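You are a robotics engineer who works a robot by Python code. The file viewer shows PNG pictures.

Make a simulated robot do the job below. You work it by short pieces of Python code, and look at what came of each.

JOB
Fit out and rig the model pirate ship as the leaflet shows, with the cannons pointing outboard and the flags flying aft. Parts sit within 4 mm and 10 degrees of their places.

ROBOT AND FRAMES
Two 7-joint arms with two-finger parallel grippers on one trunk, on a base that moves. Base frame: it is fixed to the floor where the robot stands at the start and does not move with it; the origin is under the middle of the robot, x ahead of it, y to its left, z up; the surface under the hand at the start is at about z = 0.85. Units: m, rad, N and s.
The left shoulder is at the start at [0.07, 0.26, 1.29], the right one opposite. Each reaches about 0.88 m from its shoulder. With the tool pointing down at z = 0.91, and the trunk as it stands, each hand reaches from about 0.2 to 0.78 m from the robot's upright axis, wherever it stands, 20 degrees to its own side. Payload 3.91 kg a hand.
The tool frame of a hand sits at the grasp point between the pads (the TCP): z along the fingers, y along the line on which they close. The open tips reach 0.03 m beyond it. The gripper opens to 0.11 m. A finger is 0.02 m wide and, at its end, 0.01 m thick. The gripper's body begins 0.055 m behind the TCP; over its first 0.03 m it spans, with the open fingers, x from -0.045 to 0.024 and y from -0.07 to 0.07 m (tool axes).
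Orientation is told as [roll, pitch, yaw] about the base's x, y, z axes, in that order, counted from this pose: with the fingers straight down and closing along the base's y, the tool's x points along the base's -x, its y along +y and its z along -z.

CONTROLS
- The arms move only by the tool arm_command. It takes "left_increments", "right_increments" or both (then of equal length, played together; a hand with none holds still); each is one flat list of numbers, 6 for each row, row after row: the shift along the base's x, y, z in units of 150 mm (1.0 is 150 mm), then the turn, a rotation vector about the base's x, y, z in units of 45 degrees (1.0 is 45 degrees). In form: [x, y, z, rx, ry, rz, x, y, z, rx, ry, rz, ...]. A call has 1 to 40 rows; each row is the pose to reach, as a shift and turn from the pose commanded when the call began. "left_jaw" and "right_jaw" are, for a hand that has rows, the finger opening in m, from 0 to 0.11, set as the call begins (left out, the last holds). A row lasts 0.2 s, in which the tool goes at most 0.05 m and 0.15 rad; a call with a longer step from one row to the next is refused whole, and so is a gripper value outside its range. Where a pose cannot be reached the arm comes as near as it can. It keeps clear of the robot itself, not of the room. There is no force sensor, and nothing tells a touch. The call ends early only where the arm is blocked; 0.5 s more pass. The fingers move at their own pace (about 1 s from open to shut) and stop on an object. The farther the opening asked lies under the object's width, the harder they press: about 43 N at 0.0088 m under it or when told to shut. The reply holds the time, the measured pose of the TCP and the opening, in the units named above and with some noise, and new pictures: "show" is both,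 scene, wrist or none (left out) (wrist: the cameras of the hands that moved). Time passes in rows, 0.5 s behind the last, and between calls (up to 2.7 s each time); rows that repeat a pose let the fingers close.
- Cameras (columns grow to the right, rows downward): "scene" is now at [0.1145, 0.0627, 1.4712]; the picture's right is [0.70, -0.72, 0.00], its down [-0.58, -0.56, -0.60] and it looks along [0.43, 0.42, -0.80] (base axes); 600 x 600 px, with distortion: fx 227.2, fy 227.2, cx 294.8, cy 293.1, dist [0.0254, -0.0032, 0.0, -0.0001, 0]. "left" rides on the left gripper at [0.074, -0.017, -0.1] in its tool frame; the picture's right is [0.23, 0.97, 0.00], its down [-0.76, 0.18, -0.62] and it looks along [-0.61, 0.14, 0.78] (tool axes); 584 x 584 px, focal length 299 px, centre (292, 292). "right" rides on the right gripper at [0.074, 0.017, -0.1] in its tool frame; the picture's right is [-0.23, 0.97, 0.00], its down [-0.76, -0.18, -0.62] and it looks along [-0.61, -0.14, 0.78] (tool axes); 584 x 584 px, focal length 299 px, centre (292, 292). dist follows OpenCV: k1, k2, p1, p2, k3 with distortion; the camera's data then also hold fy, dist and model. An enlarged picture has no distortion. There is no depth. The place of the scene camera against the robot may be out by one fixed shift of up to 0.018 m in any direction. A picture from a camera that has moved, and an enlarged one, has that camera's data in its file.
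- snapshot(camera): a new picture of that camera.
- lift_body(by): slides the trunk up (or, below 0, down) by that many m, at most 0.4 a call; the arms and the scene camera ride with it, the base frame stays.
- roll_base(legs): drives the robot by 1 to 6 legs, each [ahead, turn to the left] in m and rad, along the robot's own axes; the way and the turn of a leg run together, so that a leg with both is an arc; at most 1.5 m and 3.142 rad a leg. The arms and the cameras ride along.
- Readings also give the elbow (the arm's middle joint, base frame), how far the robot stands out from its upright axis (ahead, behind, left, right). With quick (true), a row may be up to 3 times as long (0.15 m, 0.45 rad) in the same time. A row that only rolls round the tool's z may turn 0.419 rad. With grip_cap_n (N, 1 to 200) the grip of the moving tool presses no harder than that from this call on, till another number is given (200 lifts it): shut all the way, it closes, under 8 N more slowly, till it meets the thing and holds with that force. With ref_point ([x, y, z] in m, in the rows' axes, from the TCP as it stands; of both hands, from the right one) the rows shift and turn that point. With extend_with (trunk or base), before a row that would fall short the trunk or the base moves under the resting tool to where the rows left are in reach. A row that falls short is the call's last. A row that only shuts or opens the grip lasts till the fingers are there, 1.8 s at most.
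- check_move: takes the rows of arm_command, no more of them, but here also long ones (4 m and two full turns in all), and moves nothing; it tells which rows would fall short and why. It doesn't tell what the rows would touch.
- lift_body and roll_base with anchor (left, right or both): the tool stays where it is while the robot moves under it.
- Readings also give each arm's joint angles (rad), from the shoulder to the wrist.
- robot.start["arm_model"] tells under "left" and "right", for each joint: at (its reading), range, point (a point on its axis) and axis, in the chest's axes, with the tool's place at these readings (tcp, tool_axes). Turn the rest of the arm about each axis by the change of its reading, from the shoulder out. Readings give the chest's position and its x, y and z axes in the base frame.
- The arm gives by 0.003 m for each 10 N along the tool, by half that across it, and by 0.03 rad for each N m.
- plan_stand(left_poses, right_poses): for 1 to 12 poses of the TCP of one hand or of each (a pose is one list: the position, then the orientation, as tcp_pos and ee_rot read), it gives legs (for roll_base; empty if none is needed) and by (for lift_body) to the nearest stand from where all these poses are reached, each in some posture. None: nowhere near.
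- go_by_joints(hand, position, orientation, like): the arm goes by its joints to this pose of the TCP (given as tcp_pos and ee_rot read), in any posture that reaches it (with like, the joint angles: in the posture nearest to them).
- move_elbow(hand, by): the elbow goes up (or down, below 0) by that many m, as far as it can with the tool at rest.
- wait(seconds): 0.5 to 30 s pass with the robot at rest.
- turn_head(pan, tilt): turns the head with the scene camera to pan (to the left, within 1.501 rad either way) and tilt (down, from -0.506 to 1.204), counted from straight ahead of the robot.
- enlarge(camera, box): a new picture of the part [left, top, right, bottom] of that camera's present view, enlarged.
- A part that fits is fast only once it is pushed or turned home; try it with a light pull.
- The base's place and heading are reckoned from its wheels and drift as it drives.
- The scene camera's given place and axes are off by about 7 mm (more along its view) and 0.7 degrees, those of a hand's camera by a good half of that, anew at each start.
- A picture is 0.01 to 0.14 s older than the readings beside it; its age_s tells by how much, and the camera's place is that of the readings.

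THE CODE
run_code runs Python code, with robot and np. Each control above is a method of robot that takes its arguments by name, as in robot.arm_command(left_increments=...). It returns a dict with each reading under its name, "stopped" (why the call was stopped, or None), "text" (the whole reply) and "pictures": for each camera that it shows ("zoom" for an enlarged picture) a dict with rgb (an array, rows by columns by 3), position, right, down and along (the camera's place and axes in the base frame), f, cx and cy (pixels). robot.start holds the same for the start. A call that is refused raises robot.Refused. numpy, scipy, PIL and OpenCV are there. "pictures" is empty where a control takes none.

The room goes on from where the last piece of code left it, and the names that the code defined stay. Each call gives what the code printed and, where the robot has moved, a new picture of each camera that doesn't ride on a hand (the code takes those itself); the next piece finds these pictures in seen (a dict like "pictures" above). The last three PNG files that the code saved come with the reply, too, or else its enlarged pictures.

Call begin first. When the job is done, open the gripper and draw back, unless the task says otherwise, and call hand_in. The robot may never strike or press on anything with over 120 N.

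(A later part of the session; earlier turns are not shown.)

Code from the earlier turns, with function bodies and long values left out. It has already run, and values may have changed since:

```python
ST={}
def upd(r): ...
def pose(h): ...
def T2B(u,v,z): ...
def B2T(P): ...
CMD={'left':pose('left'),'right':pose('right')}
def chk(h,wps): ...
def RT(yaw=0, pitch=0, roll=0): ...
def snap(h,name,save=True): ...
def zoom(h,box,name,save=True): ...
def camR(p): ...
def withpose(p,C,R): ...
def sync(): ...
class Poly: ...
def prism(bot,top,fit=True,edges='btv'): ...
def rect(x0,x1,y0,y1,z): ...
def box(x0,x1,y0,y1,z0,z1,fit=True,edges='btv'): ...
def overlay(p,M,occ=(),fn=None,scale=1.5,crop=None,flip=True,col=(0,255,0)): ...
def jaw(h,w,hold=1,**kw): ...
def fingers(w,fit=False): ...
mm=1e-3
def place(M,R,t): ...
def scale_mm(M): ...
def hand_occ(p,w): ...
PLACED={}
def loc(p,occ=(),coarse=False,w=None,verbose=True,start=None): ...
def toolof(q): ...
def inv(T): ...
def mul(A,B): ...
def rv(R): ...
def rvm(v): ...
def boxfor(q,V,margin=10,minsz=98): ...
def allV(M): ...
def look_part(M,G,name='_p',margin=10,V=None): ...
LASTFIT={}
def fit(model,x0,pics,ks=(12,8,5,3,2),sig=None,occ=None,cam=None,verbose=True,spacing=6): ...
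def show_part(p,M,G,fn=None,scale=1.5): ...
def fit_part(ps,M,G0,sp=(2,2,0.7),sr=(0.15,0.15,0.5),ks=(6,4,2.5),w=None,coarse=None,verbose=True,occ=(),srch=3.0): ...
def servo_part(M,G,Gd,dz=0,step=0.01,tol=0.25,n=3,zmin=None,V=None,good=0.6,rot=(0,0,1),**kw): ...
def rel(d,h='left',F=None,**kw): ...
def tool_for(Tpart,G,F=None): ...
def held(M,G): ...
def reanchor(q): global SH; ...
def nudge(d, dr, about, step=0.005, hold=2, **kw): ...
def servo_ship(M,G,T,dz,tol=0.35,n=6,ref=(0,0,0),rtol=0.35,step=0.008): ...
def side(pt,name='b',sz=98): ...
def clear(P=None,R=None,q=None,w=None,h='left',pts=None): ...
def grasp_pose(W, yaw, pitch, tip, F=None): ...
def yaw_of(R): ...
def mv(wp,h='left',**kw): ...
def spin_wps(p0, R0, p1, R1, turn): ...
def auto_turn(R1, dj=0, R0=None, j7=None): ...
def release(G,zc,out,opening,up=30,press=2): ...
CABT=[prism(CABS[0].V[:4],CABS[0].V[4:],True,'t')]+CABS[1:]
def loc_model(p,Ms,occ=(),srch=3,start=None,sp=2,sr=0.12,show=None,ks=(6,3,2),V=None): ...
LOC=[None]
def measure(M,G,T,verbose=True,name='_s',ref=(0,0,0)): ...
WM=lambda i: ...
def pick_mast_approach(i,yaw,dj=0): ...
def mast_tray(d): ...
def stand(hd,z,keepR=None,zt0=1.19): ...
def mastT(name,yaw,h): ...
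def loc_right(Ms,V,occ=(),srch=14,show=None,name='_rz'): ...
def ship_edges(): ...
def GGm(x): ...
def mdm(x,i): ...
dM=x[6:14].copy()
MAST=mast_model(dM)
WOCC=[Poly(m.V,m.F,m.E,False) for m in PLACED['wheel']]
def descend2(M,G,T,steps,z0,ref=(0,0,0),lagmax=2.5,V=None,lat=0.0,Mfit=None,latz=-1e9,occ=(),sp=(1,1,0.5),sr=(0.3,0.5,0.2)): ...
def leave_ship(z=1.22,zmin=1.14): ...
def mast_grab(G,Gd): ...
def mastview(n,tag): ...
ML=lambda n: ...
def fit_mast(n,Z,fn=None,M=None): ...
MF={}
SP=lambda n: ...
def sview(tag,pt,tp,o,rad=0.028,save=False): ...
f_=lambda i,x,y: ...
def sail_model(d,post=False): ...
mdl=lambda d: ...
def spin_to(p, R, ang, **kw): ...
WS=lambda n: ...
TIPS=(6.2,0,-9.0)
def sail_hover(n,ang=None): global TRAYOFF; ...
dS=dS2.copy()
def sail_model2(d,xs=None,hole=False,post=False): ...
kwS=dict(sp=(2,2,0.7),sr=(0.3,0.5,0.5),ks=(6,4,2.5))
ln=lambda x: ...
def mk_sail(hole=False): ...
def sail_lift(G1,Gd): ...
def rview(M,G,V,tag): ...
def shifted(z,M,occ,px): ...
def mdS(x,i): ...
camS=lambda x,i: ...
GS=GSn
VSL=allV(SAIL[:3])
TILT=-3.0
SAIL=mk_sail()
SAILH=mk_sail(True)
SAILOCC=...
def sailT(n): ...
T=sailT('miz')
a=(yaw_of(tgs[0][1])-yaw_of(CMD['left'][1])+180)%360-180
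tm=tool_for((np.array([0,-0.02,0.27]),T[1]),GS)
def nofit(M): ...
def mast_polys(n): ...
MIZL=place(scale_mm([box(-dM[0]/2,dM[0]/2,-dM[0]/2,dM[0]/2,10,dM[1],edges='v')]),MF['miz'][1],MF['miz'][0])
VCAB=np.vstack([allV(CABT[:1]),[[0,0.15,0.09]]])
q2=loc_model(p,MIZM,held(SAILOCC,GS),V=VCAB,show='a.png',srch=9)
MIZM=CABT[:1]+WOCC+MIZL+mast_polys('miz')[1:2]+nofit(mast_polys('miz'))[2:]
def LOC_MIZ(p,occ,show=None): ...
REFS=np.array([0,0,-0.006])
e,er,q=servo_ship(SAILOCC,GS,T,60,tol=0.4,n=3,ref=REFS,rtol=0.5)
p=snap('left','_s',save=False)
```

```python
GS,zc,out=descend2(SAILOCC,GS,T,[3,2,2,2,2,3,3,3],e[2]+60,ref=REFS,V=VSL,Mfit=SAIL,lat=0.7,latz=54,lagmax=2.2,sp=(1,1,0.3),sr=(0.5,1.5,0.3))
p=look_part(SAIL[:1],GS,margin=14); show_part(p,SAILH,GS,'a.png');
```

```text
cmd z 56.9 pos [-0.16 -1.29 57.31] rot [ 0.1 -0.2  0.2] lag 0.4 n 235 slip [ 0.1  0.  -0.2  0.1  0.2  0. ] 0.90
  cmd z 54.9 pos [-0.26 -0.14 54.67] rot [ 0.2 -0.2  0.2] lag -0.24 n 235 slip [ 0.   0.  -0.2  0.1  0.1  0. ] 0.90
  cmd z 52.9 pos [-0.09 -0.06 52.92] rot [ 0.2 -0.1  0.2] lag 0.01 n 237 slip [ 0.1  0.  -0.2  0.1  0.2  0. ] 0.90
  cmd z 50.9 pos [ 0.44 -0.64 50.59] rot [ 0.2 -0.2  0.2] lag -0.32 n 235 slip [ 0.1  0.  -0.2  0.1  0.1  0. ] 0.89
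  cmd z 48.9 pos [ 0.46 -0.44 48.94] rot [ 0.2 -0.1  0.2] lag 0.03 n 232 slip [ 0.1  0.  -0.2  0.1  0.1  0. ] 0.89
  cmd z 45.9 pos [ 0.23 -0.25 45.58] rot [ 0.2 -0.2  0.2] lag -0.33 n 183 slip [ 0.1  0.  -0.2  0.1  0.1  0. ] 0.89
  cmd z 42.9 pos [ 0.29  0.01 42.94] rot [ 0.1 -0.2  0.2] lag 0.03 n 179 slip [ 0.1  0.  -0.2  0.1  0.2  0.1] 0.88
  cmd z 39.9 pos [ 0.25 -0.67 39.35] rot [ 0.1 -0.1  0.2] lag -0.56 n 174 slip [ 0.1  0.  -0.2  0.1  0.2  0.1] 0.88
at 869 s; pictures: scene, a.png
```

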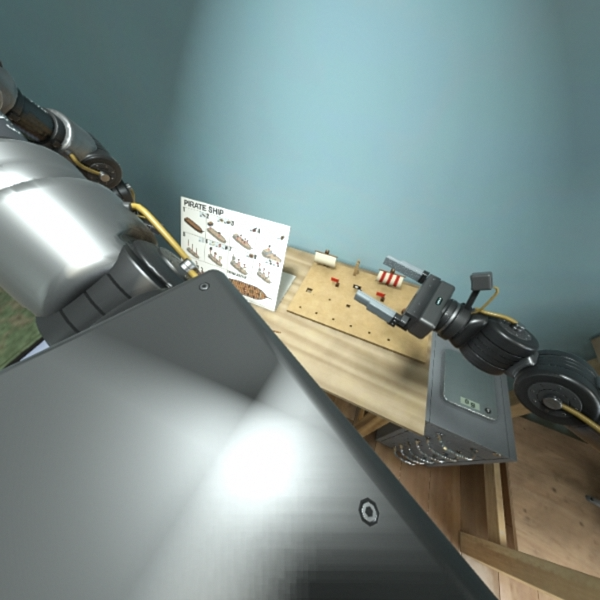

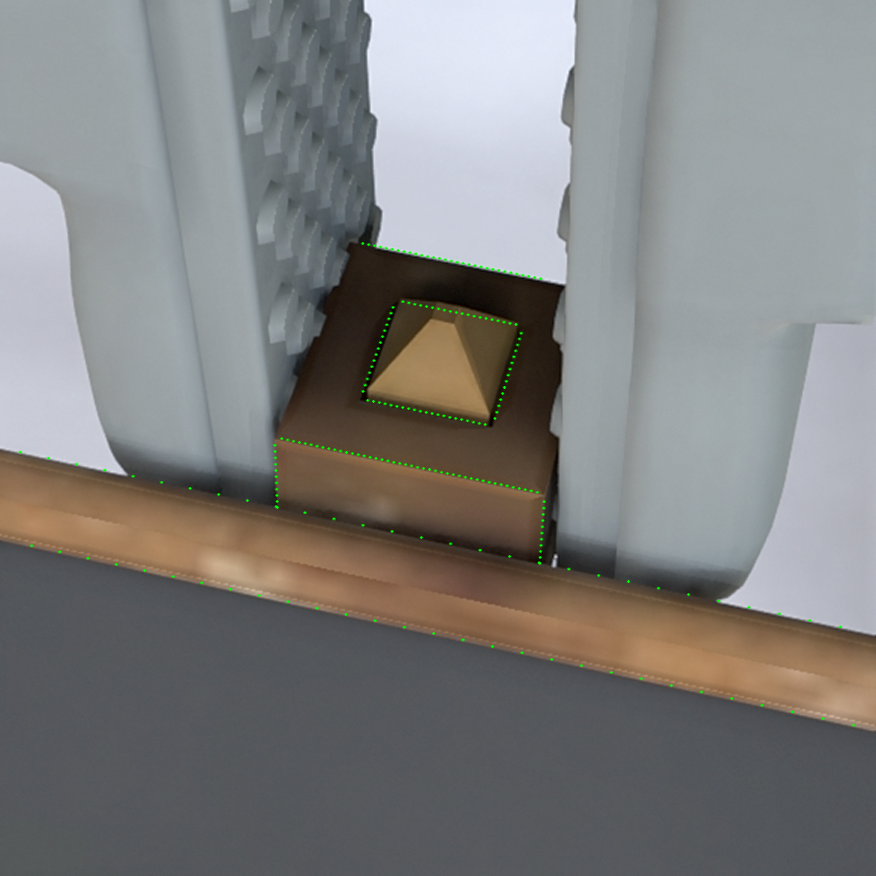

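```python
TIPM=scale_mm([box(-dM[4]/2,dM[4]/2,-dM[4]/2,dM[4]/2,-60,dM[5]-dM[7],edges='tv'),prism(rect(-dM[4]/2,dM[4]/2,-dM[4]/2,dM[4]/2,dM[5]-dM[7]),rect(-dM[6]/2,dM[6]/2,-dM[6]/2,dM[6]/2,0),True)])
def protr(G,h0,occ,fn=None,sz=3):
    # mast tip in the frame of the held part; h0 in mm above the part's origin
    Gt=mul(G,(np.array([0,0,h0*mm]),np.eye(3)))
    p=look_part(TIPM,Gt,V=np.array([[0,0,0.006],[0,0,-min(max(h0,8),45)*mm-0.006]]),margin=14)
    oc=place(occ,np.eye(3),np.array([0,0,-h0*mm]))
    G2=fit_part(p,TIPM,Gt,sp=(0.25,0.25,sz),sr=(0.7,0.7,0.5),ks=(10,6,3,2),occ=oc,srch=3,verbose=False)
    r=mul(inv(G),G2)
    if fn: overlay(p,held(TIPM,G2),fingers(ST['left_gripper_width'])+held(occ,G),fn=fn)
    return r[0]*1e3,rv(r[1]),LASTFIT['good']
def slide(G,occ,h,hfinal,steps,lagmax=2.5):
    hc=h
    for s in steps:
        nudge([0,0,-s],[0,0,0],G[0],step=0.003); hc+=s
        pos,rot,g=protr(G,min(hc,hfinal),occ,fn='a.png'); h=pos[2]
        print(f'  cmd {hc:.1f} tip',np.round(pos,2),'rot',np.round(rot,1),'lag',round(hc-h,2),'to go',round(hfinal-h,2),'good',round(g,2))
        if hc-h>lagmax: print('  blocked'); break
    return h,hc
HFS=dM[7]-dM[1]-dM[3]-dS[1]
pos,rot,g=protr(GS,HFS-39.4,SAILOCC); print(HFS,pos,rot,g)
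h,hc=slide(GS,SAILOCC,pos[2],HFS,[5,7,7,7,7,4,2,2,2])
```

```text
43.27212917508445 [0.1496 0.0319 3.4156] [ 0.1144 -0.5476  0.0078] 0.9090909090909091
  cmd 8.4 tip [ 0.44 -0.3   7.38] rot [ 0.4  0.6 -0. ] lag 1.03 to go 35.89 good 0.76
  cmd 15.4 tip [ 0.92 -0.12 15.44] rot [0.5 1.3 0. ] lag -0.03 to go 27.83 good 0.78
  cmd 22.4 tip [ 1.   -0.12 21.74] rot [0.2 1.4 0.2] lag 0.68 to go 21.54 good 0.86
  cmd 29.4 tip [ 1.29 -0.13 28.99] rot [0.1 1.  0.4] lag 0.42 to go 14.28 good 0.89
  cmd 36.4 tip [ 1.46 -0.1  35.48] rot [0.2 0.9 0.5] lag 0.93 to go 7.79 good 0.89
  cmd 40.4 tip [ 1.39 -0.21 39.76] rot [0.2 0.9 0.6] lag 0.66 to go 3.51 good 0.91
  cmd 42.4 tip [ 1.37 -0.2  42.13] rot [0.3 0.6 0.7] lag 0.28 to go 1.14 good 0.91
  cmd 44.4 tip [ 1.29 -0.24 42.2 ] rot [0.3 0.5 0.6] lag 2.22 to go 1.08 good 0.9
  cmd 46.4 tip [ 1.24 -0.09 42.13] rot [0.1 0.4 0.6] lag 4.29 to go 1.15 good 0.91
  blocked
at 877 s; pictures: scene, a.png
```

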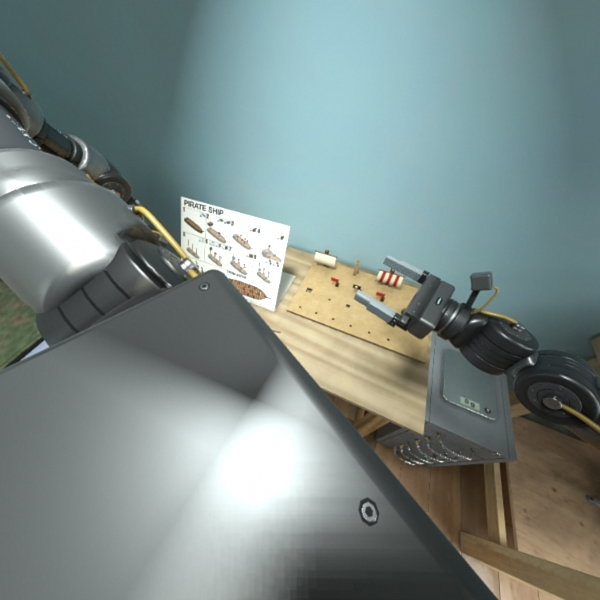

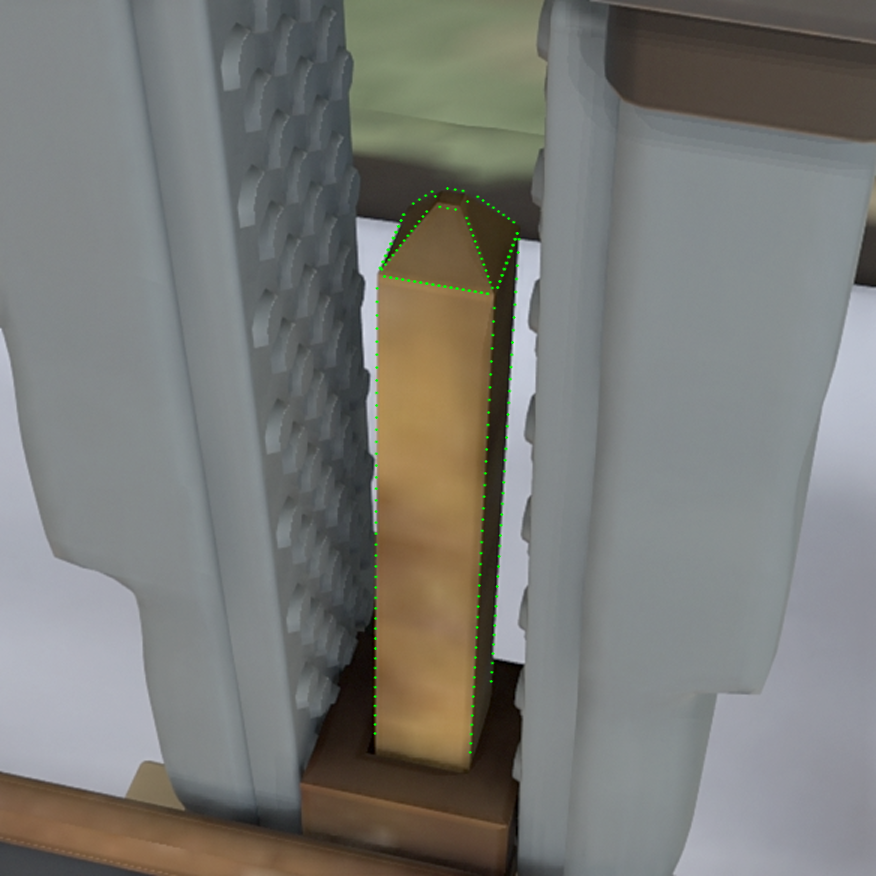

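```python
try:
    e,er,q=measure(SAILOCC,GS,T,ref=REFS)
except Exception as ex: print(ex)
nudge([0,0,hc-h-0.4],[0,0,0],GS[0]); jaw('left',0.03,hold=4,verbose=False); rel((0,0,75),step=0.008,hold=2,verbose=False)
PLACED['sail_miz']=place(SAILOCC,T[1],T[0])
def check_on_mast(M,T,occM,fn='a.png',sig=(1,1,1,2,3,2),V=None,locf=None):
    p=snap('left','_s',save=False); q=(locf or (lambda p:loc(p,verbose=False)))(p)
    Vv=allV(place(M,T[1],T[0])) if V is None else V@T[1].T+T[0]
    z=zoom('left',boxfor(q,Vv,12),'_c',save=False); z=withpose(z,q['position'],camR(q)); w=ST['left_gripper_width']
    md=lambda x,i:place(M,T[1]@rvm(x[3:6]),T[0]+T[1]@np.array(x[:3])*mm)
    x=fit(md,[0]*6,[z],ks=(10,6,3,2),sig=sig,occ=lambda x,i:hand_occ(z,w)+list(occM)); overlay(z,md(x,0),hand_occ(z,w)+list(occM),fn=fn); return x
x=check_on_mast(SAIL,T,nofit(mast_polys('miz')),V=VSL,sig=(0.3,0.3,1,2,3,2),locf=lambda p:LOC_MIZ(p,[]))
side(np.array([0,0.15,0.12]),'b',sz=130);
```

```text
pos err [-0.43 -0.34  0.  ] rot [ 0.05 -0.23  0.16] n 122 sd [0.44 0.4  0.17] d [ 0.5  0.8 -0.7] w 0.0132
fit [-0.73  0.47 -0.04  0.28 -1.77  0.13] sd [0.09 0.04 0.21 0.22 0.04 0.09] n 210 med px 0.32 good 0.79
at 882 s; pictures: scene, a.png, b.png
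```

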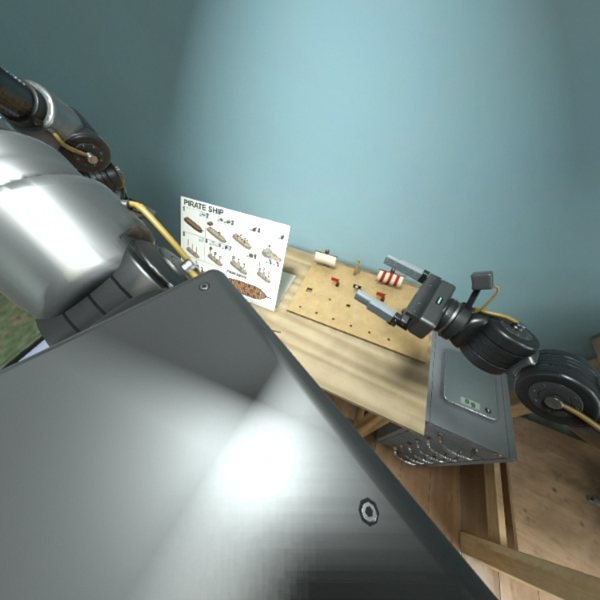

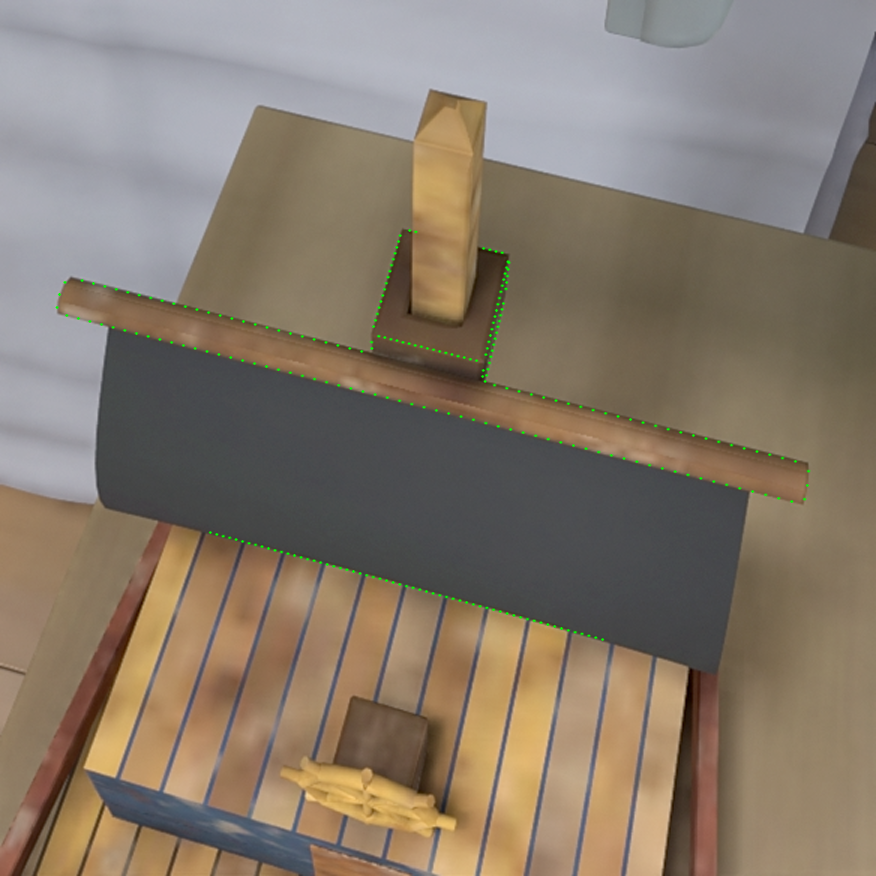

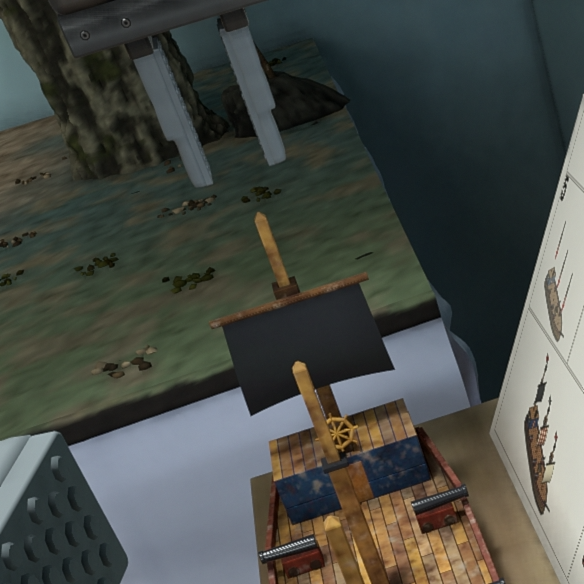

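```python
LOC[0]=None
leave_ship()
stand(-0.72,1.24,zt0=1.23); print(ST['left_joint angles'],yaw_of(CMD['left'][1]),yaw_of(RT(0,-10)))
def to_pos_side(v,yw=-40):
    d=(yaw_of(RT(yw,-10))-yaw_of(CMD['left'][1]))%360
    print('spin',d); spin_to(T2B(0.64,v,1.15),RT(yw,-10),d)
to_pos_side(-0.03)
W=WS('striped'); tg=grasp_pose(W,0,-10,TIPS)
print(chk('left',spin_wps(*CMD['left'],tg[0]+T2B(-0.02,0,0.07),tg[1],40)+[(tg[0]+[0,0,0.03],tg[1]),tg]))
```

```text
base [0.0051, -0.0031, -0.729] None left T [ 0.5488 -0.1278  1.3369]
chest [0.0029, -0.0004, 1.2397] None
[-0.166, 2.505, 0.347, 2.136, -1.187, 0.745, -1.742] 74.99532404163415 19.999999999999996
spin 265.00467595836585
left at T [ 0.6395 -0.0275  1.149 ] err mm [-0.5  2.5 -1. ] rot err [ 0.04 -0.22  0.32] w 0.0306
   q [0.26, 2.149, -0.19, 2.197, -1.201, 0.36, 2.564] leaflet 0.262 hand, wall 0.173 hand
every row is in reach
at 901 s; pictures: scene
```

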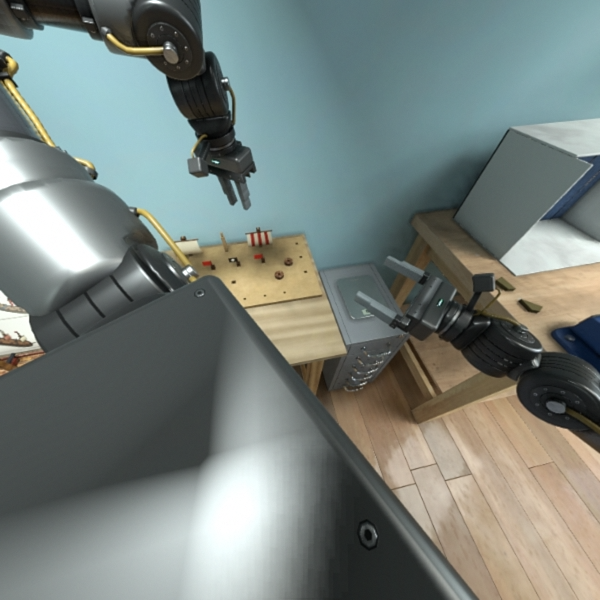

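```python
def sail_hover(n,ang=None):
    W=WS(n); tg=grasp_pose(W,0,-10,TIPS); Wt=(W[0],W[1]@rvm([0,TILT,0])); Gd=mul(inv(tg),Wt)
    tp=tg[0]+T2B(-0.02,0,0.07)
    mv(spin_wps(*CMD['left'],tp,tg[1],ang if ang is not None else auto_turn(tg[1])),jaw=0.03)
    mv([(tg[0]+[0,0,0.05],tg[1]),(tg[0]+[0,0,0.025],tg[1])],hold=2)
    G0=mul(inv(pose('left')),Wt)
    p=look_part(SAIL,G0,V=VSL,margin=12); G=fit_part(p,SAIL,G0,srch=7,sp=(5,5,0.7),sr=(0.3,0.5,1.0),ks=(8,5,3,2)); show_part(p,SAIL,G,'a.png')
    Wm=mul(pose('left'),G); print('offset',np.round(B2T(Wm[0]-W[0])*1e3,1),'rot',np.round(rv(W[1].T@Wm[1]),2),LASTFIT['score'],LASTFIT['good'])
    return G,Gd,tg
G,Gd,tg=sail_hover('striped',40)
```

```text
left at T [ 0.7744 -0.0659  1.0293] err mm [-1.3  0.6 -1. ] rot err [-0.06 -0.2   0.04] w 0.0306
   q [-0.476, 2.047, 0.063, 1.67, -1.042, 0.199, 2.99] leaflet 0.237 elbow, wall 0.042 hand
left at T [ 0.7924 -0.0659  0.9851] err mm [-3.2  0.6 -0.2] rot err [ 0.06 -0.08  0.06] w 0.0306
   q [-0.658, 2.032, 0.11, 1.576, -0.937, 0.185, 2.96] leaflet 0.224 elbow, wall 0.024 hand
fit [ 1.33  1.57  0.05  0.1  -0.09  0.28] sd [0.12 0.05 0.21 0.19 0.07 0.11] n 221 med px 0.29 good 0.76
offset [1.3 1.6 0.1] rot [ 0.1  -3.09  0.28] 0.7418133020401001 0.755656108597285
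at 904 s; pictures: scene, a.png
```

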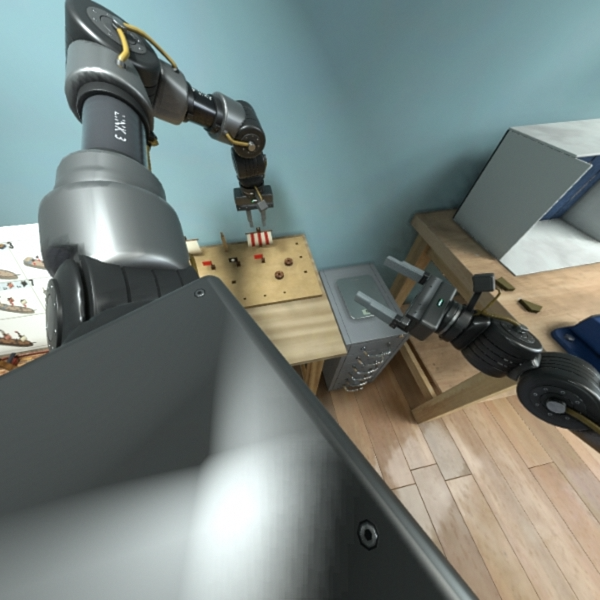

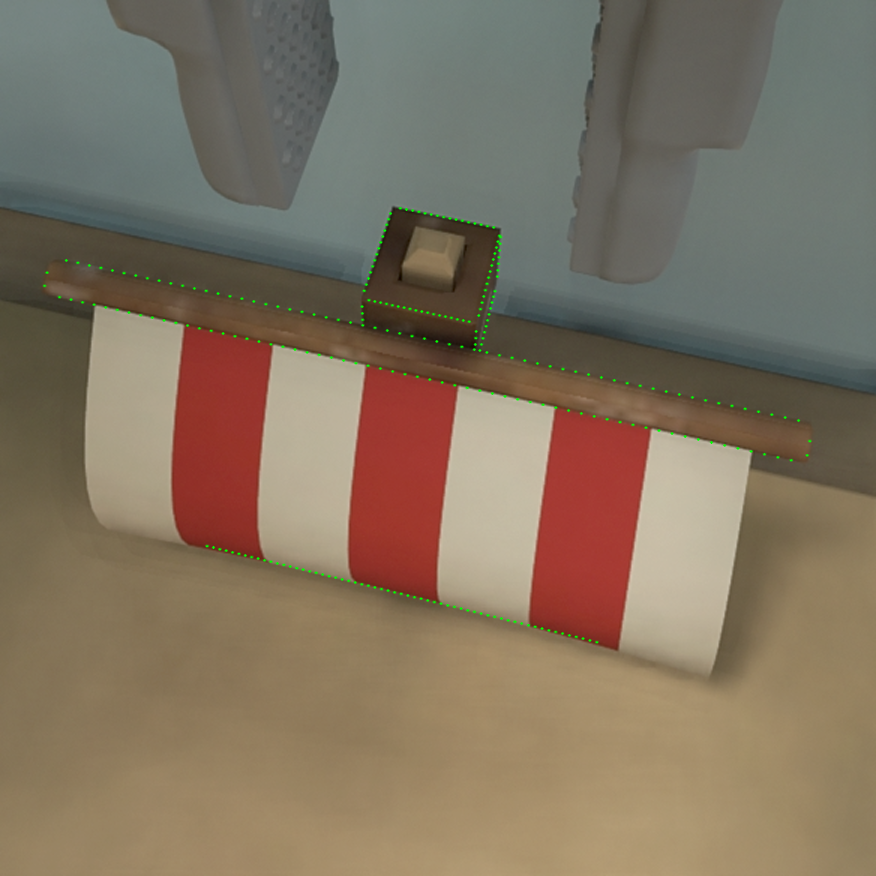

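```python
def sail_down(G,Gd,tg):
    G,p=servo_part(SAIL,G,Gd,dz=0.012,n=1,zmin=tg[0][2]+0.008,V=VSL,rot=(0,0,1),**kwS)
    G,p=servo_part(SAIL,G,Gd,n=4,zmin=tg[0][2]-0.002,tol=0.5,V=VSL,rot=(0,0,0),step=0.005,**kwS); show_part(p,SAIL,G,'a.png'); print(ST['left_joint angles'],clear())
    return G
G=sail_down(G,Gd,tg)
```

```text
fit [-1.14 -0.47  0.9   0.1   0.02  0.29] sd [0.11 0.04 0.17 0.17 0.06 0.1 ] n 229 med px 0.24 good 0.79
  part err [-1.14 -0.47  0.9 ] [0.1  0.02 0.29] tcp z 0.9721 cmd 0.9725
fit [-1.29  0.52 -0.81  0.28  0.07  0.35] sd [0.11 0.04 0.17 0.17 0.06 0.11] n 226 med px 0.31 good 0.78
  part err [-1.29  0.52 -0.81] [0.28 0.07 0.35] tcp z 0.9599 cmd 0.9614
fit [-0.46  0.57  0.38  0.15  0.17  0.34] sd [0.12 0.04 0.17 0.17 0.07 0.11] n 226 med px 0.31 good 0.85
  part err [-0.46  0.57  0.38] [0.15 0.17 0.34] tcp z 0.9583 cmd 0.9605
fit [ 0.21  0.39 -0.32  0.17  0.06  0.36] sd [0.12 0.04 0.17 0.17 0.07 0.11] n 224 med px 0.19 good 0.85
  part err [ 0.21  0.39 -0.32] [0.17 0.06 0.36] tcp z 0.9606 cmd 0.9608
[-0.742, 2.023, 0.133, 1.548, -0.883, 0.169, 2.96] leaflet 0.217 elbow, wall 0.020 hand
at 908 s; pictures: scene, a.png
```

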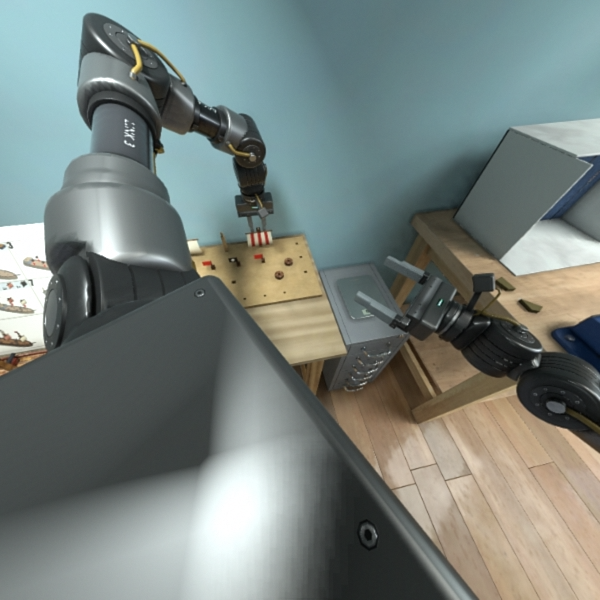

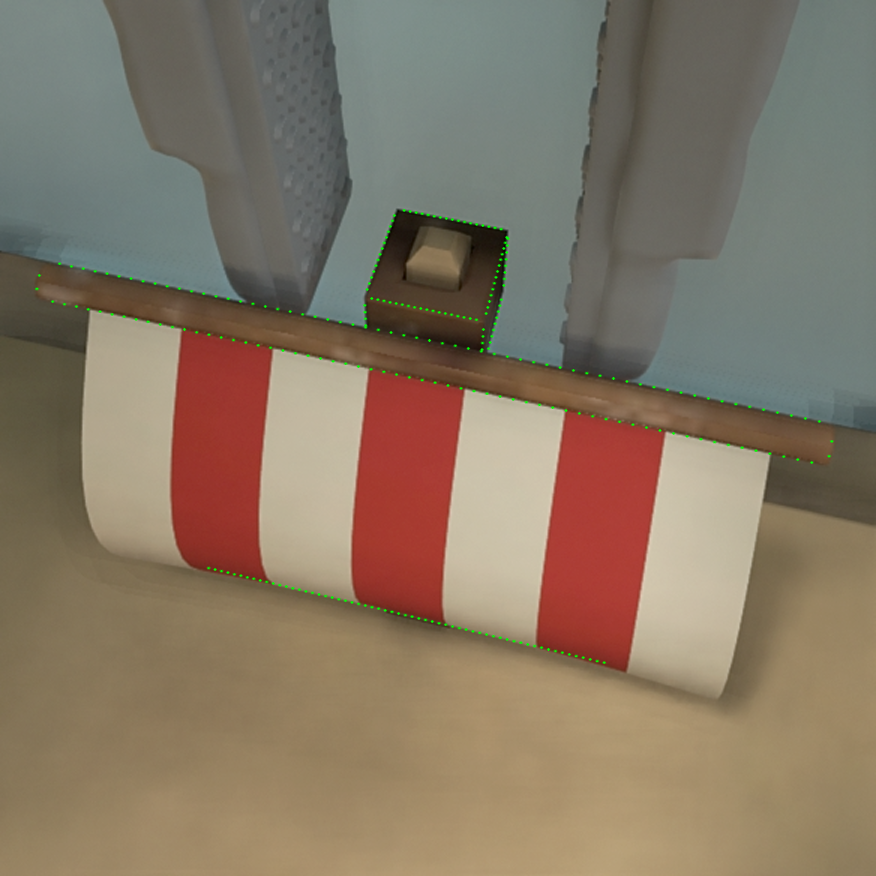

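```python
def sail_close(G,Gd):
    jaw('left',0.0,hold=7,grip_cap_n=25)
    p=look_part(SAIL,G,V=VSL,margin=6); G1=fit_part(p,SAIL,G,sp=(2,2,0.3),sr=(1,2,1),ks=(6,4,2.5)); print('closed',np.round(G1[0]*1e3,2),np.round(rv(Gd[1].T@G1[1]),2))
    assert 0.0125<ST['left_gripper_width']<0.0145
    return sail_lift(G1,Gd)
GS=sail_close(G,Gd)
```

```text
left at T [ 0.7969 -0.0655  0.9602] err mm [-0.4 -0.5 -0.6] rot err [ 0.07  0.09 -0.27] w 0.0133
fit [ 0.58 -0.15  0.27 -0.35  1.4  -0.07] sd [0.12 0.07 0.17 0.27 0.08 0.19] n 188 med px 0.17 good 0.86
closed [ 3.76  0.24 19.71] [-0.18  1.46  0.29]
left at T [ 0.797  -0.0647  0.9662] err mm [-0.2  0.2 -1.6] rot err [ 0.07  0.09 -0.27] w 0.0133
fit [-0.23 -0.09  0.31 -0.34  0.97 -0.26] sd [0.09 0.05 0.13 0.23 0.06 0.16] n 200 med px 0.2 good 0.84
lifted [ 3.94  0.15 19.37] [-0.53  2.43  0.04]
left at T [ 0.7965 -0.0636  0.9856] err mm [-0.8  1.3 -0.2] rot err [ 0.07  0.09 -0.27] w 0.0133
fit [-0.16 -0.04  0.21  0.48 -0.02  0.37] sd [0.09 0.05 0.12 0.21 0.06 0.15] n 200 med px 0.19 good 0.84
lifted [ 4.07  0.12 19.14] [-0.04  2.41  0.39]
at 913 s; pictures: scene, a.png
```

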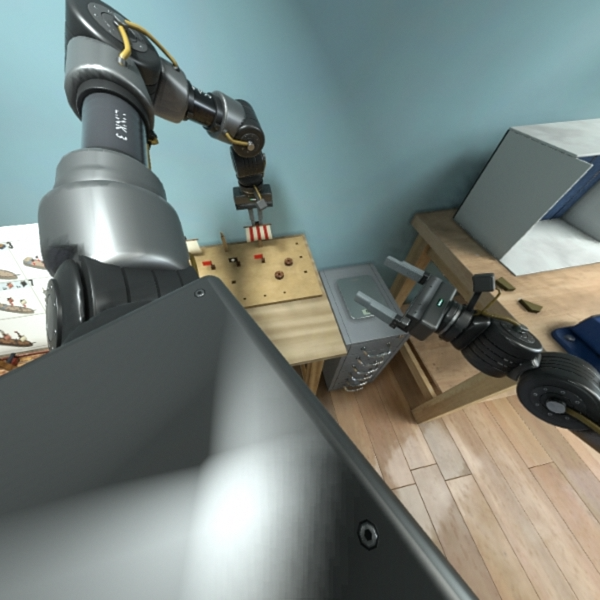

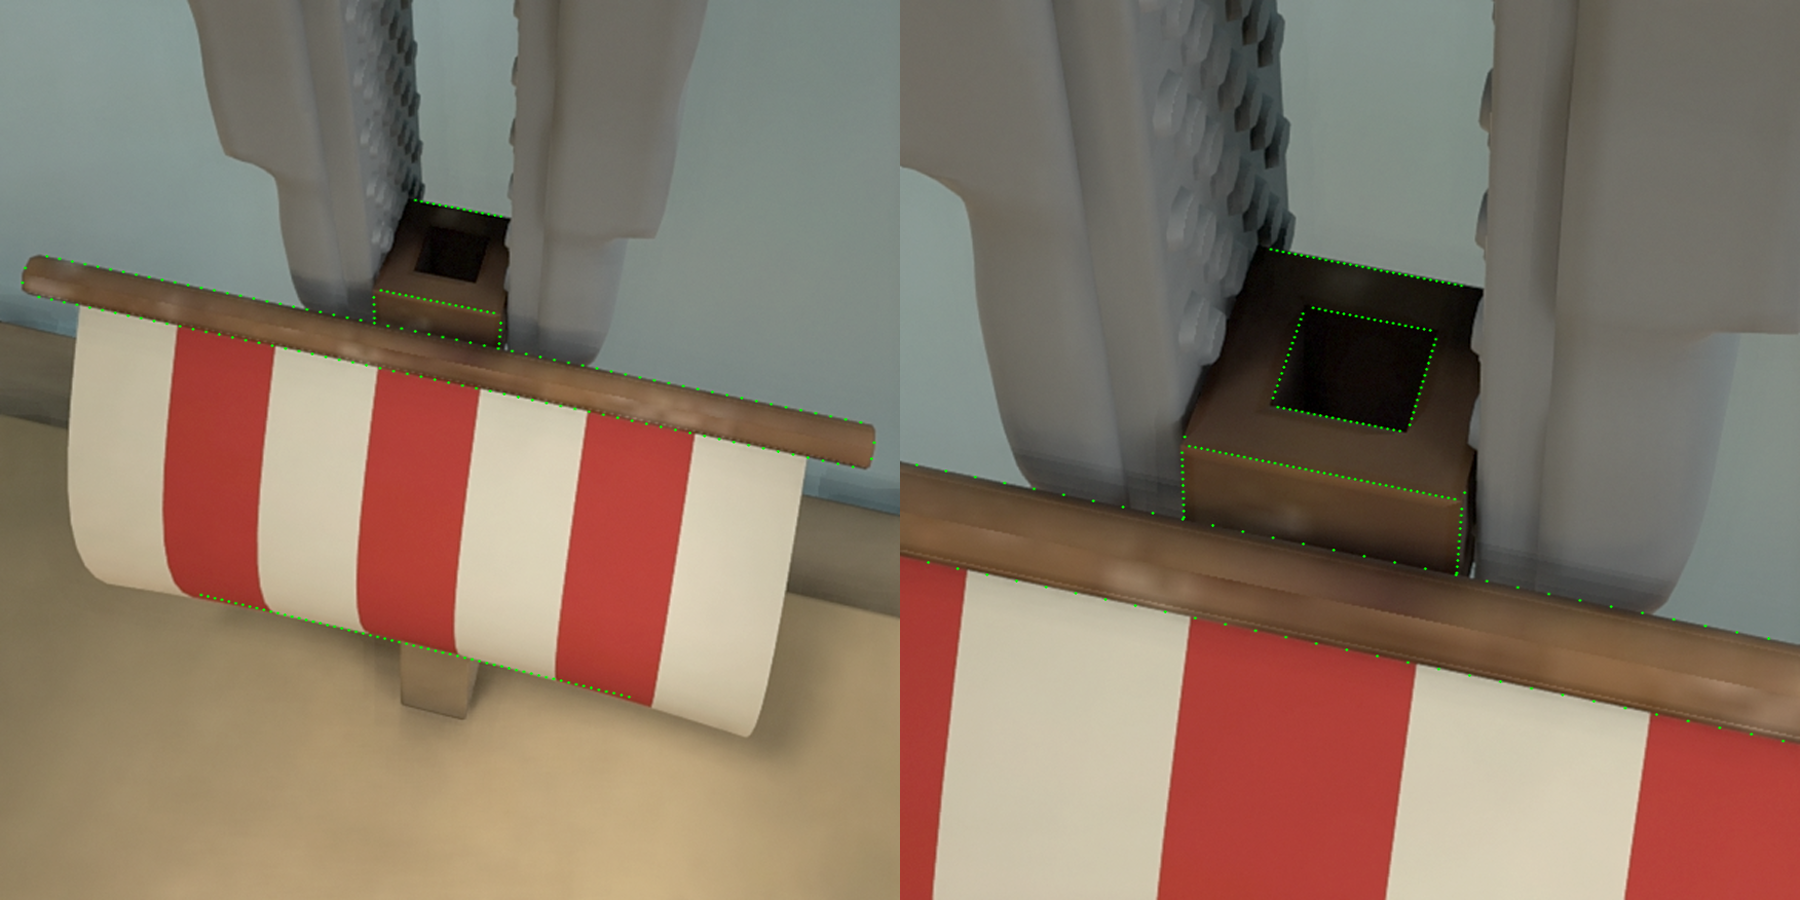

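```python
def sail_to_ship(hd,z):
    rel((0,0,50),step=0.015,verbose=False)
    P=B2T(CMD['left'][0])
    mv(spin_wps(*CMD['left'],T2B(0.64,min(P[1],0.05),1.15),RT(-50,-10),-50),verbose=False)
    spin_to(T2B(0.53,-0.13,1.22),RT(-230,-10),-180,verbose=False)
    stand(hd,z,zt0=1.23)
sail_to_ship(-0.1,1.35)
T=sailT('main'); print(T[0])
p=look_part(SAIL,GS,V=VSL,margin=6); GS=fit_part(p,SAILH,GS,sp=(1,1,0.3),sr=(0.3,1,0.3),ks=(6,4,2.5))
tgs=[tool_for((T[0]+[0,0,h*mm],T[1]),GS) for h in (180,120,-3)]
a=(yaw_of(tgs[0][1])-yaw_of(CMD['left'][1])+180)%360-180
print(a,chk('left',spin_wps(*CMD['left'],tgs[0][0],tgs[0][1],a)+tgs[1:]))
mv(spin_wps(*CMD['left'],tgs[0][0],tgs[0][1],a)+[tgs[1]],hold=2)
p=snap('left','b'); q=loc(p,held(SAILOCC,GS),coarse=True); reanchor(q)
```

```text
chest [0.0026, -0.0007, 1.3501] None
base [0.0012, -0.0019, -0.092] None left T [0.5176 0.2205 1.3405]
[-0.      0.      0.0968]
fit [-0.11 -0.01  0.09  0.12  0.   -0.05] sd [0.09 0.04 0.11 0.16 0.06 0.12] n 215 med px 0.27 good 0.89
-76.00798852054368 every row is in reach
left at T [0.4066 0.4932 1.1235] err mm [-0.4  0.9  1.2] rot err [ 0.27  0.08 -0.16] w 0.0133
   q [0.632, 2.154, -1.093, 2.286, -1.112, -0.002, -2.405] leaflet 0.182 finger, wall 0.381 hand
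coarse 73 / 73
loc n 150 / 150 med 0.061 d mm [ 1.47 -0.88 -0.26] d deg [ 0.02  0.14 -0.2 ] sd [0.39 0.42 0.16]
ship moved by [-2.   0.1  0.3] 0.2
at 933 s; pictures: scene, b.png
```

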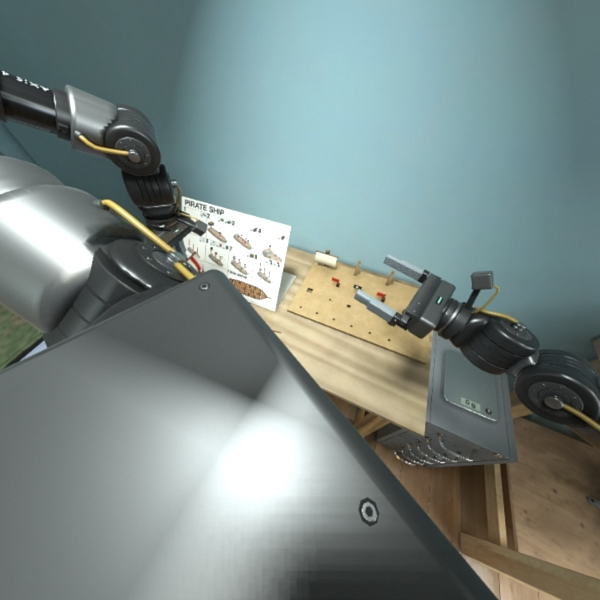

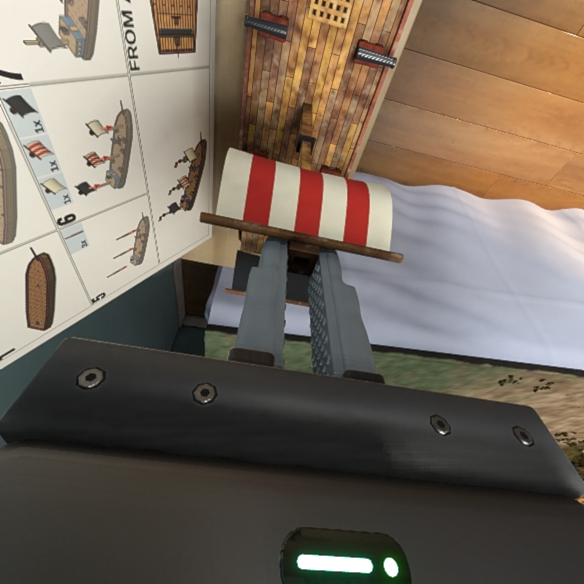

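```python
def thread_sail(G,T):
    e,er,q=servo_ship(SAILOCC,G,T,116,tol=0.7,n=3,ref=REFS,rtol=0.5)
    nudge([0,0,-30],[0,0,0],G[0],step=0.006); e,er,q=measure(SAILOCC,G,T,ref=REFS)
    nudge([-e[0],-e[1],62-e[2]],[0,0,0],G[0],step=0.006)
    e,er,q=servo_ship(SAILOCC,G,T,60,tol=0.45,n=3,ref=REFS,rtol=0.5)
    G,zc,out=descend2(SAILOCC,G,T,[3,2,2,2,2,3,3,3],e[2]+60,ref=REFS,V=VSL,Mfit=SAIL,lat=0.7,latz=54,lagmax=2.2,sp=(1,1,0.3),sr=(0.5,1.5,0.3))
    p=look_part(SAIL[:1],G,margin=14); show_part(p,SAILH,G,'a.png')
    return zc,out
zc,out=thread_sail(GS,T)
```

```text
pos err [ 0.63 -0.11  4.58] rot [ 0.21  0.13 -0.39] n 151 sd [0.37 0.39 0.15] d [-0.1 -0.   0. ] w 0.0133
  pos err [-0.75  0.51  0.37] rot [0.21 0.14 0.11] n 151 sd [0.35 0.37 0.15] d [-1.5 -0.7 -0.2] w 0.0133
  pos err [ 0.   -0.41  0.21] rot [0.29 0.13 0.11] n 150 sd [0.36 0.38 0.15] d [-1.   1.4  1.1] w 0.0133
  pos err [ 1.3  -0.55 86.23] rot [0.32 0.21 0.11] n 141 sd [0.3  0.32 0.13] d [ 0.2 -1.4  0.4] w 0.0133
  pos err [-0.85 -0.63  2.03] rot [0.24 0.11 0.12] n 121 sd [0.28 0.31 0.12] d [-1.7  1.1 -0.5] w 0.0133
  pos err [ 0.45 -0.03 -0.37] rot [0.25 0.13 0.12] n 121 sd [0.28 0.3  0.11] d [-0.8  0.3  0.9] w 0.0133
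  cmd z 56.6 pos [-0.84  0.59 56.65] rot [0.3 0.1 0.1] lag 0.03 n 121 slip [-0.1 -0.   0.1 -0.1  0.  -0.1] 0.89
  cmd z 54.6 pos [-0.1   0.34 54.96] rot [0.2 0.1 0.1] lag 0.33 n 123 slip [-0.  0. -0. -0.  0.  0.] 0.89
  cmd z 52.6 pos [ 0.2   0.17 52.13] rot [0.2 0.1 0.1] lag -0.5 n 111 slip [-0.1  0.   0.1 -0.1  0.1 -0.1] 0.91
  cmd z 50.6 pos [ 0.3  -0.37 50.63] rot [0.2 0.1 0.1] lag 0.0 n 112 slip [-0.1 -0.   0.1 -0.1  0.1 -0.1] 0.90
  cmd z 48.6 pos [ 0.4  -0.02 48.68] rot [0.2 0.1 0.1] lag 0.06 n 112 slip [-0.1  0.   0.1 -0.1  0.1 -0.1] 0.88
  cmd z 45.6 pos [-0.4  -0.14 44.95] rot [0.2 0.1 0.1] lag -0.67 n 112 slip [-0.1  0.   0.1 -0.1  0.1 -0.1] 0.90
  cmd z 42.6 pos [-0.12  0.23 42.19] rot [0.2 0.2 0.1] lag -0.44 n 112 slip [-0.1 -0.   0.  -0.1  0.1 -0.1] 0.90
  cmd z 39.6 pos [-0.35 -0.24 39.45] rot [0.2 0.1 0.1] lag -0.17 n 108 slip [-0.1 -0.   0.1 -0.1  0.1 -0.1] 0.90
at 945 s; pictures: scene, a.png
```

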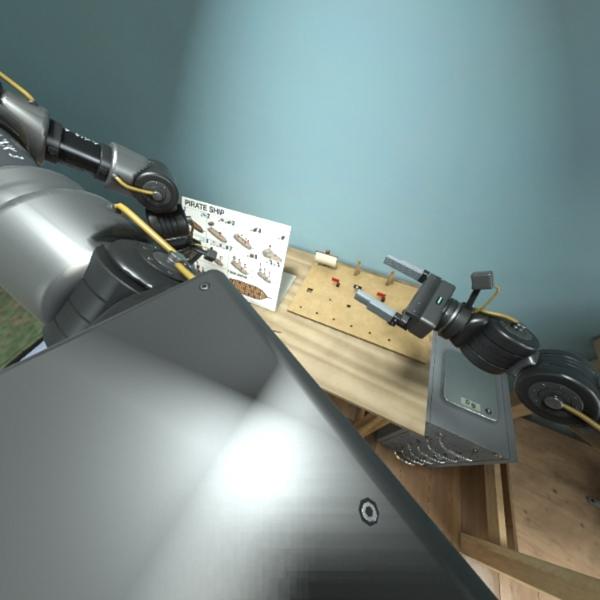

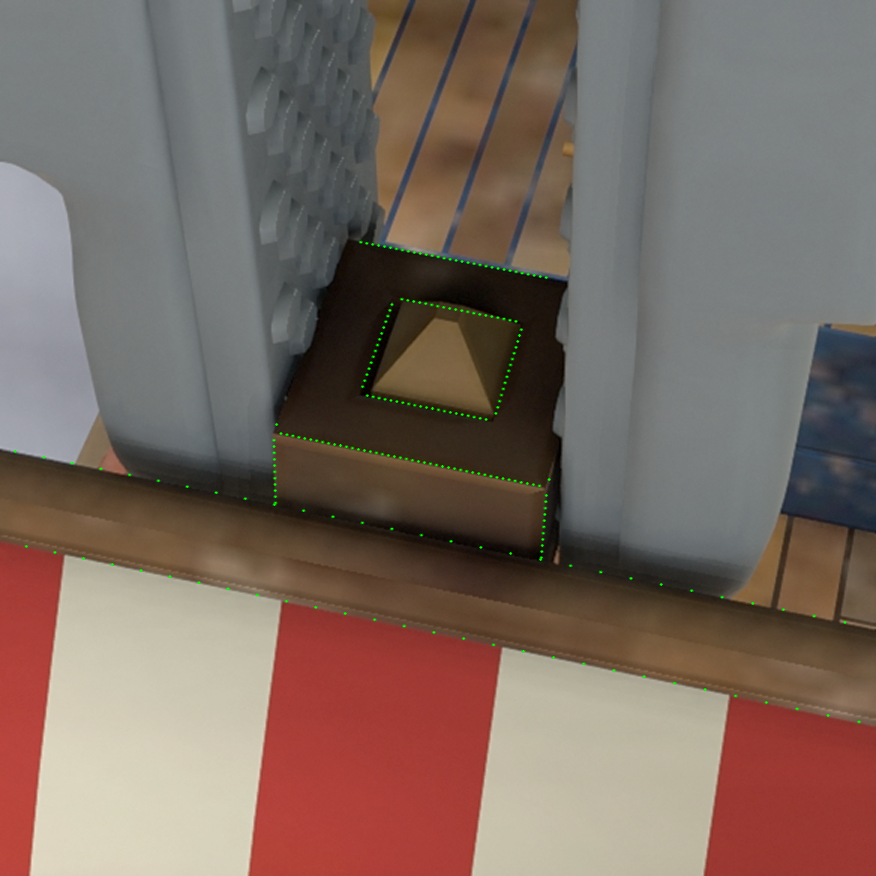

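```python
def seat_sail(G,T,n,zc):
    G,zc,out=descend2(SAILOCC,G,T,[6,7,7,7,7,3,2,2,2,2],zc,ref=REFS,V=VSL,Mfit=SAIL,lagmax=2.6,sp=(1,1,0.3),sr=(0.5,1.5,0.3))
    pos,rot,g=protr(G,HFS,SAILOCC,fn='b.png'); print('tip',pos,rot,g)
    if abs(out[0][2])<1.2:
        release(G,zc,out,0.03,up=75,press=0)
        PLACED['sail_'+n]=place(SAILOCC,T[1],T[0])
        check_on_mast(SAIL,T,nofit(mast_polys(n)),V=VSL,sig=(0.3,0.3,1,2,3,2))
    return zc,out
zc,out=seat_sail(GS,T,'main',zc)
```

```text
cmd z 33.6 pos [-0.45  0.09 33.37] rot [0.2 0.  0.1] lag -0.26 n 101 slip [-0.1 -0.   0.1 -0.1  0.1 -0.1] 0.92
  cmd z 26.6 pos [-0.41 -0.65 26.33] rot [0.2 0.1 0.1] lag -0.29 n 101 slip [-0.1 -0.   0.1 -0.1  0.1 -0.1] 0.90
  cmd z 19.6 pos [ 0.13  0.69 20.2 ] rot [0.2 0.1 0.1] lag 0.57 n 89 slip [-0.1 -0.   0.  -0.1  0.1 -0.1] 0.90
  cmd z 12.6 pos [ 0.41  0.64 12.87] rot [0.2 0.1 0.1] lag 0.24 n 92 slip [-0.1 -0.   0.1 -0.1  0.1 -0.1] 0.89
  cmd z 5.6 pos [ 0.6  -0.6   5.67] rot [0.2 0.1 0.1] lag 0.04 n 81 slip [-0.   0.  -0.  -0.1  0.2 -0. ] 0.88
  cmd z 2.6 pos [-0.04  0.13  3.12] rot [0.2 0.1 0.1] lag 0.49 n 81 slip [-0.   0.  -0.  -0.1  0.2 -0.1] 0.91
  cmd z 0.6 pos [0.37 0.68 0.43] rot [0.2 0.1 0.1] lag -0.2 n 81 slip [ 0.   0.  -0.1  0.   0.2 -0. ] 0.88
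  cmd z -1.4 pos [ 0.08 -0.13 -0.4 ] rot [0.2 0.1 0.1] lag 0.97 n 80 slip [ 0.   0.  -0.1  0.1  0.2 -0. ] 0.87
  cmd z -3.4 pos [-0.07 -0.27 -0.44] rot [0.2 0.1 0.1] lag 2.93 n 80 slip [ 0.1  0.  -0.1  0.1  0.2 -0. ] 0.87
  blocked
tip [ 1.0547  0.4233 42.5715] [-0.1979  0.6799  0.5609] 0.8939393939393939
fit [-0.42  0.31 -1.61 -8.44 -1.28 -2.46] sd [0.14 0.05 0.31 0.31 0.07 0.13] n 162 med px 0.56 good 0.67
at 959 s; pictures: scene, b.png, a.png
```

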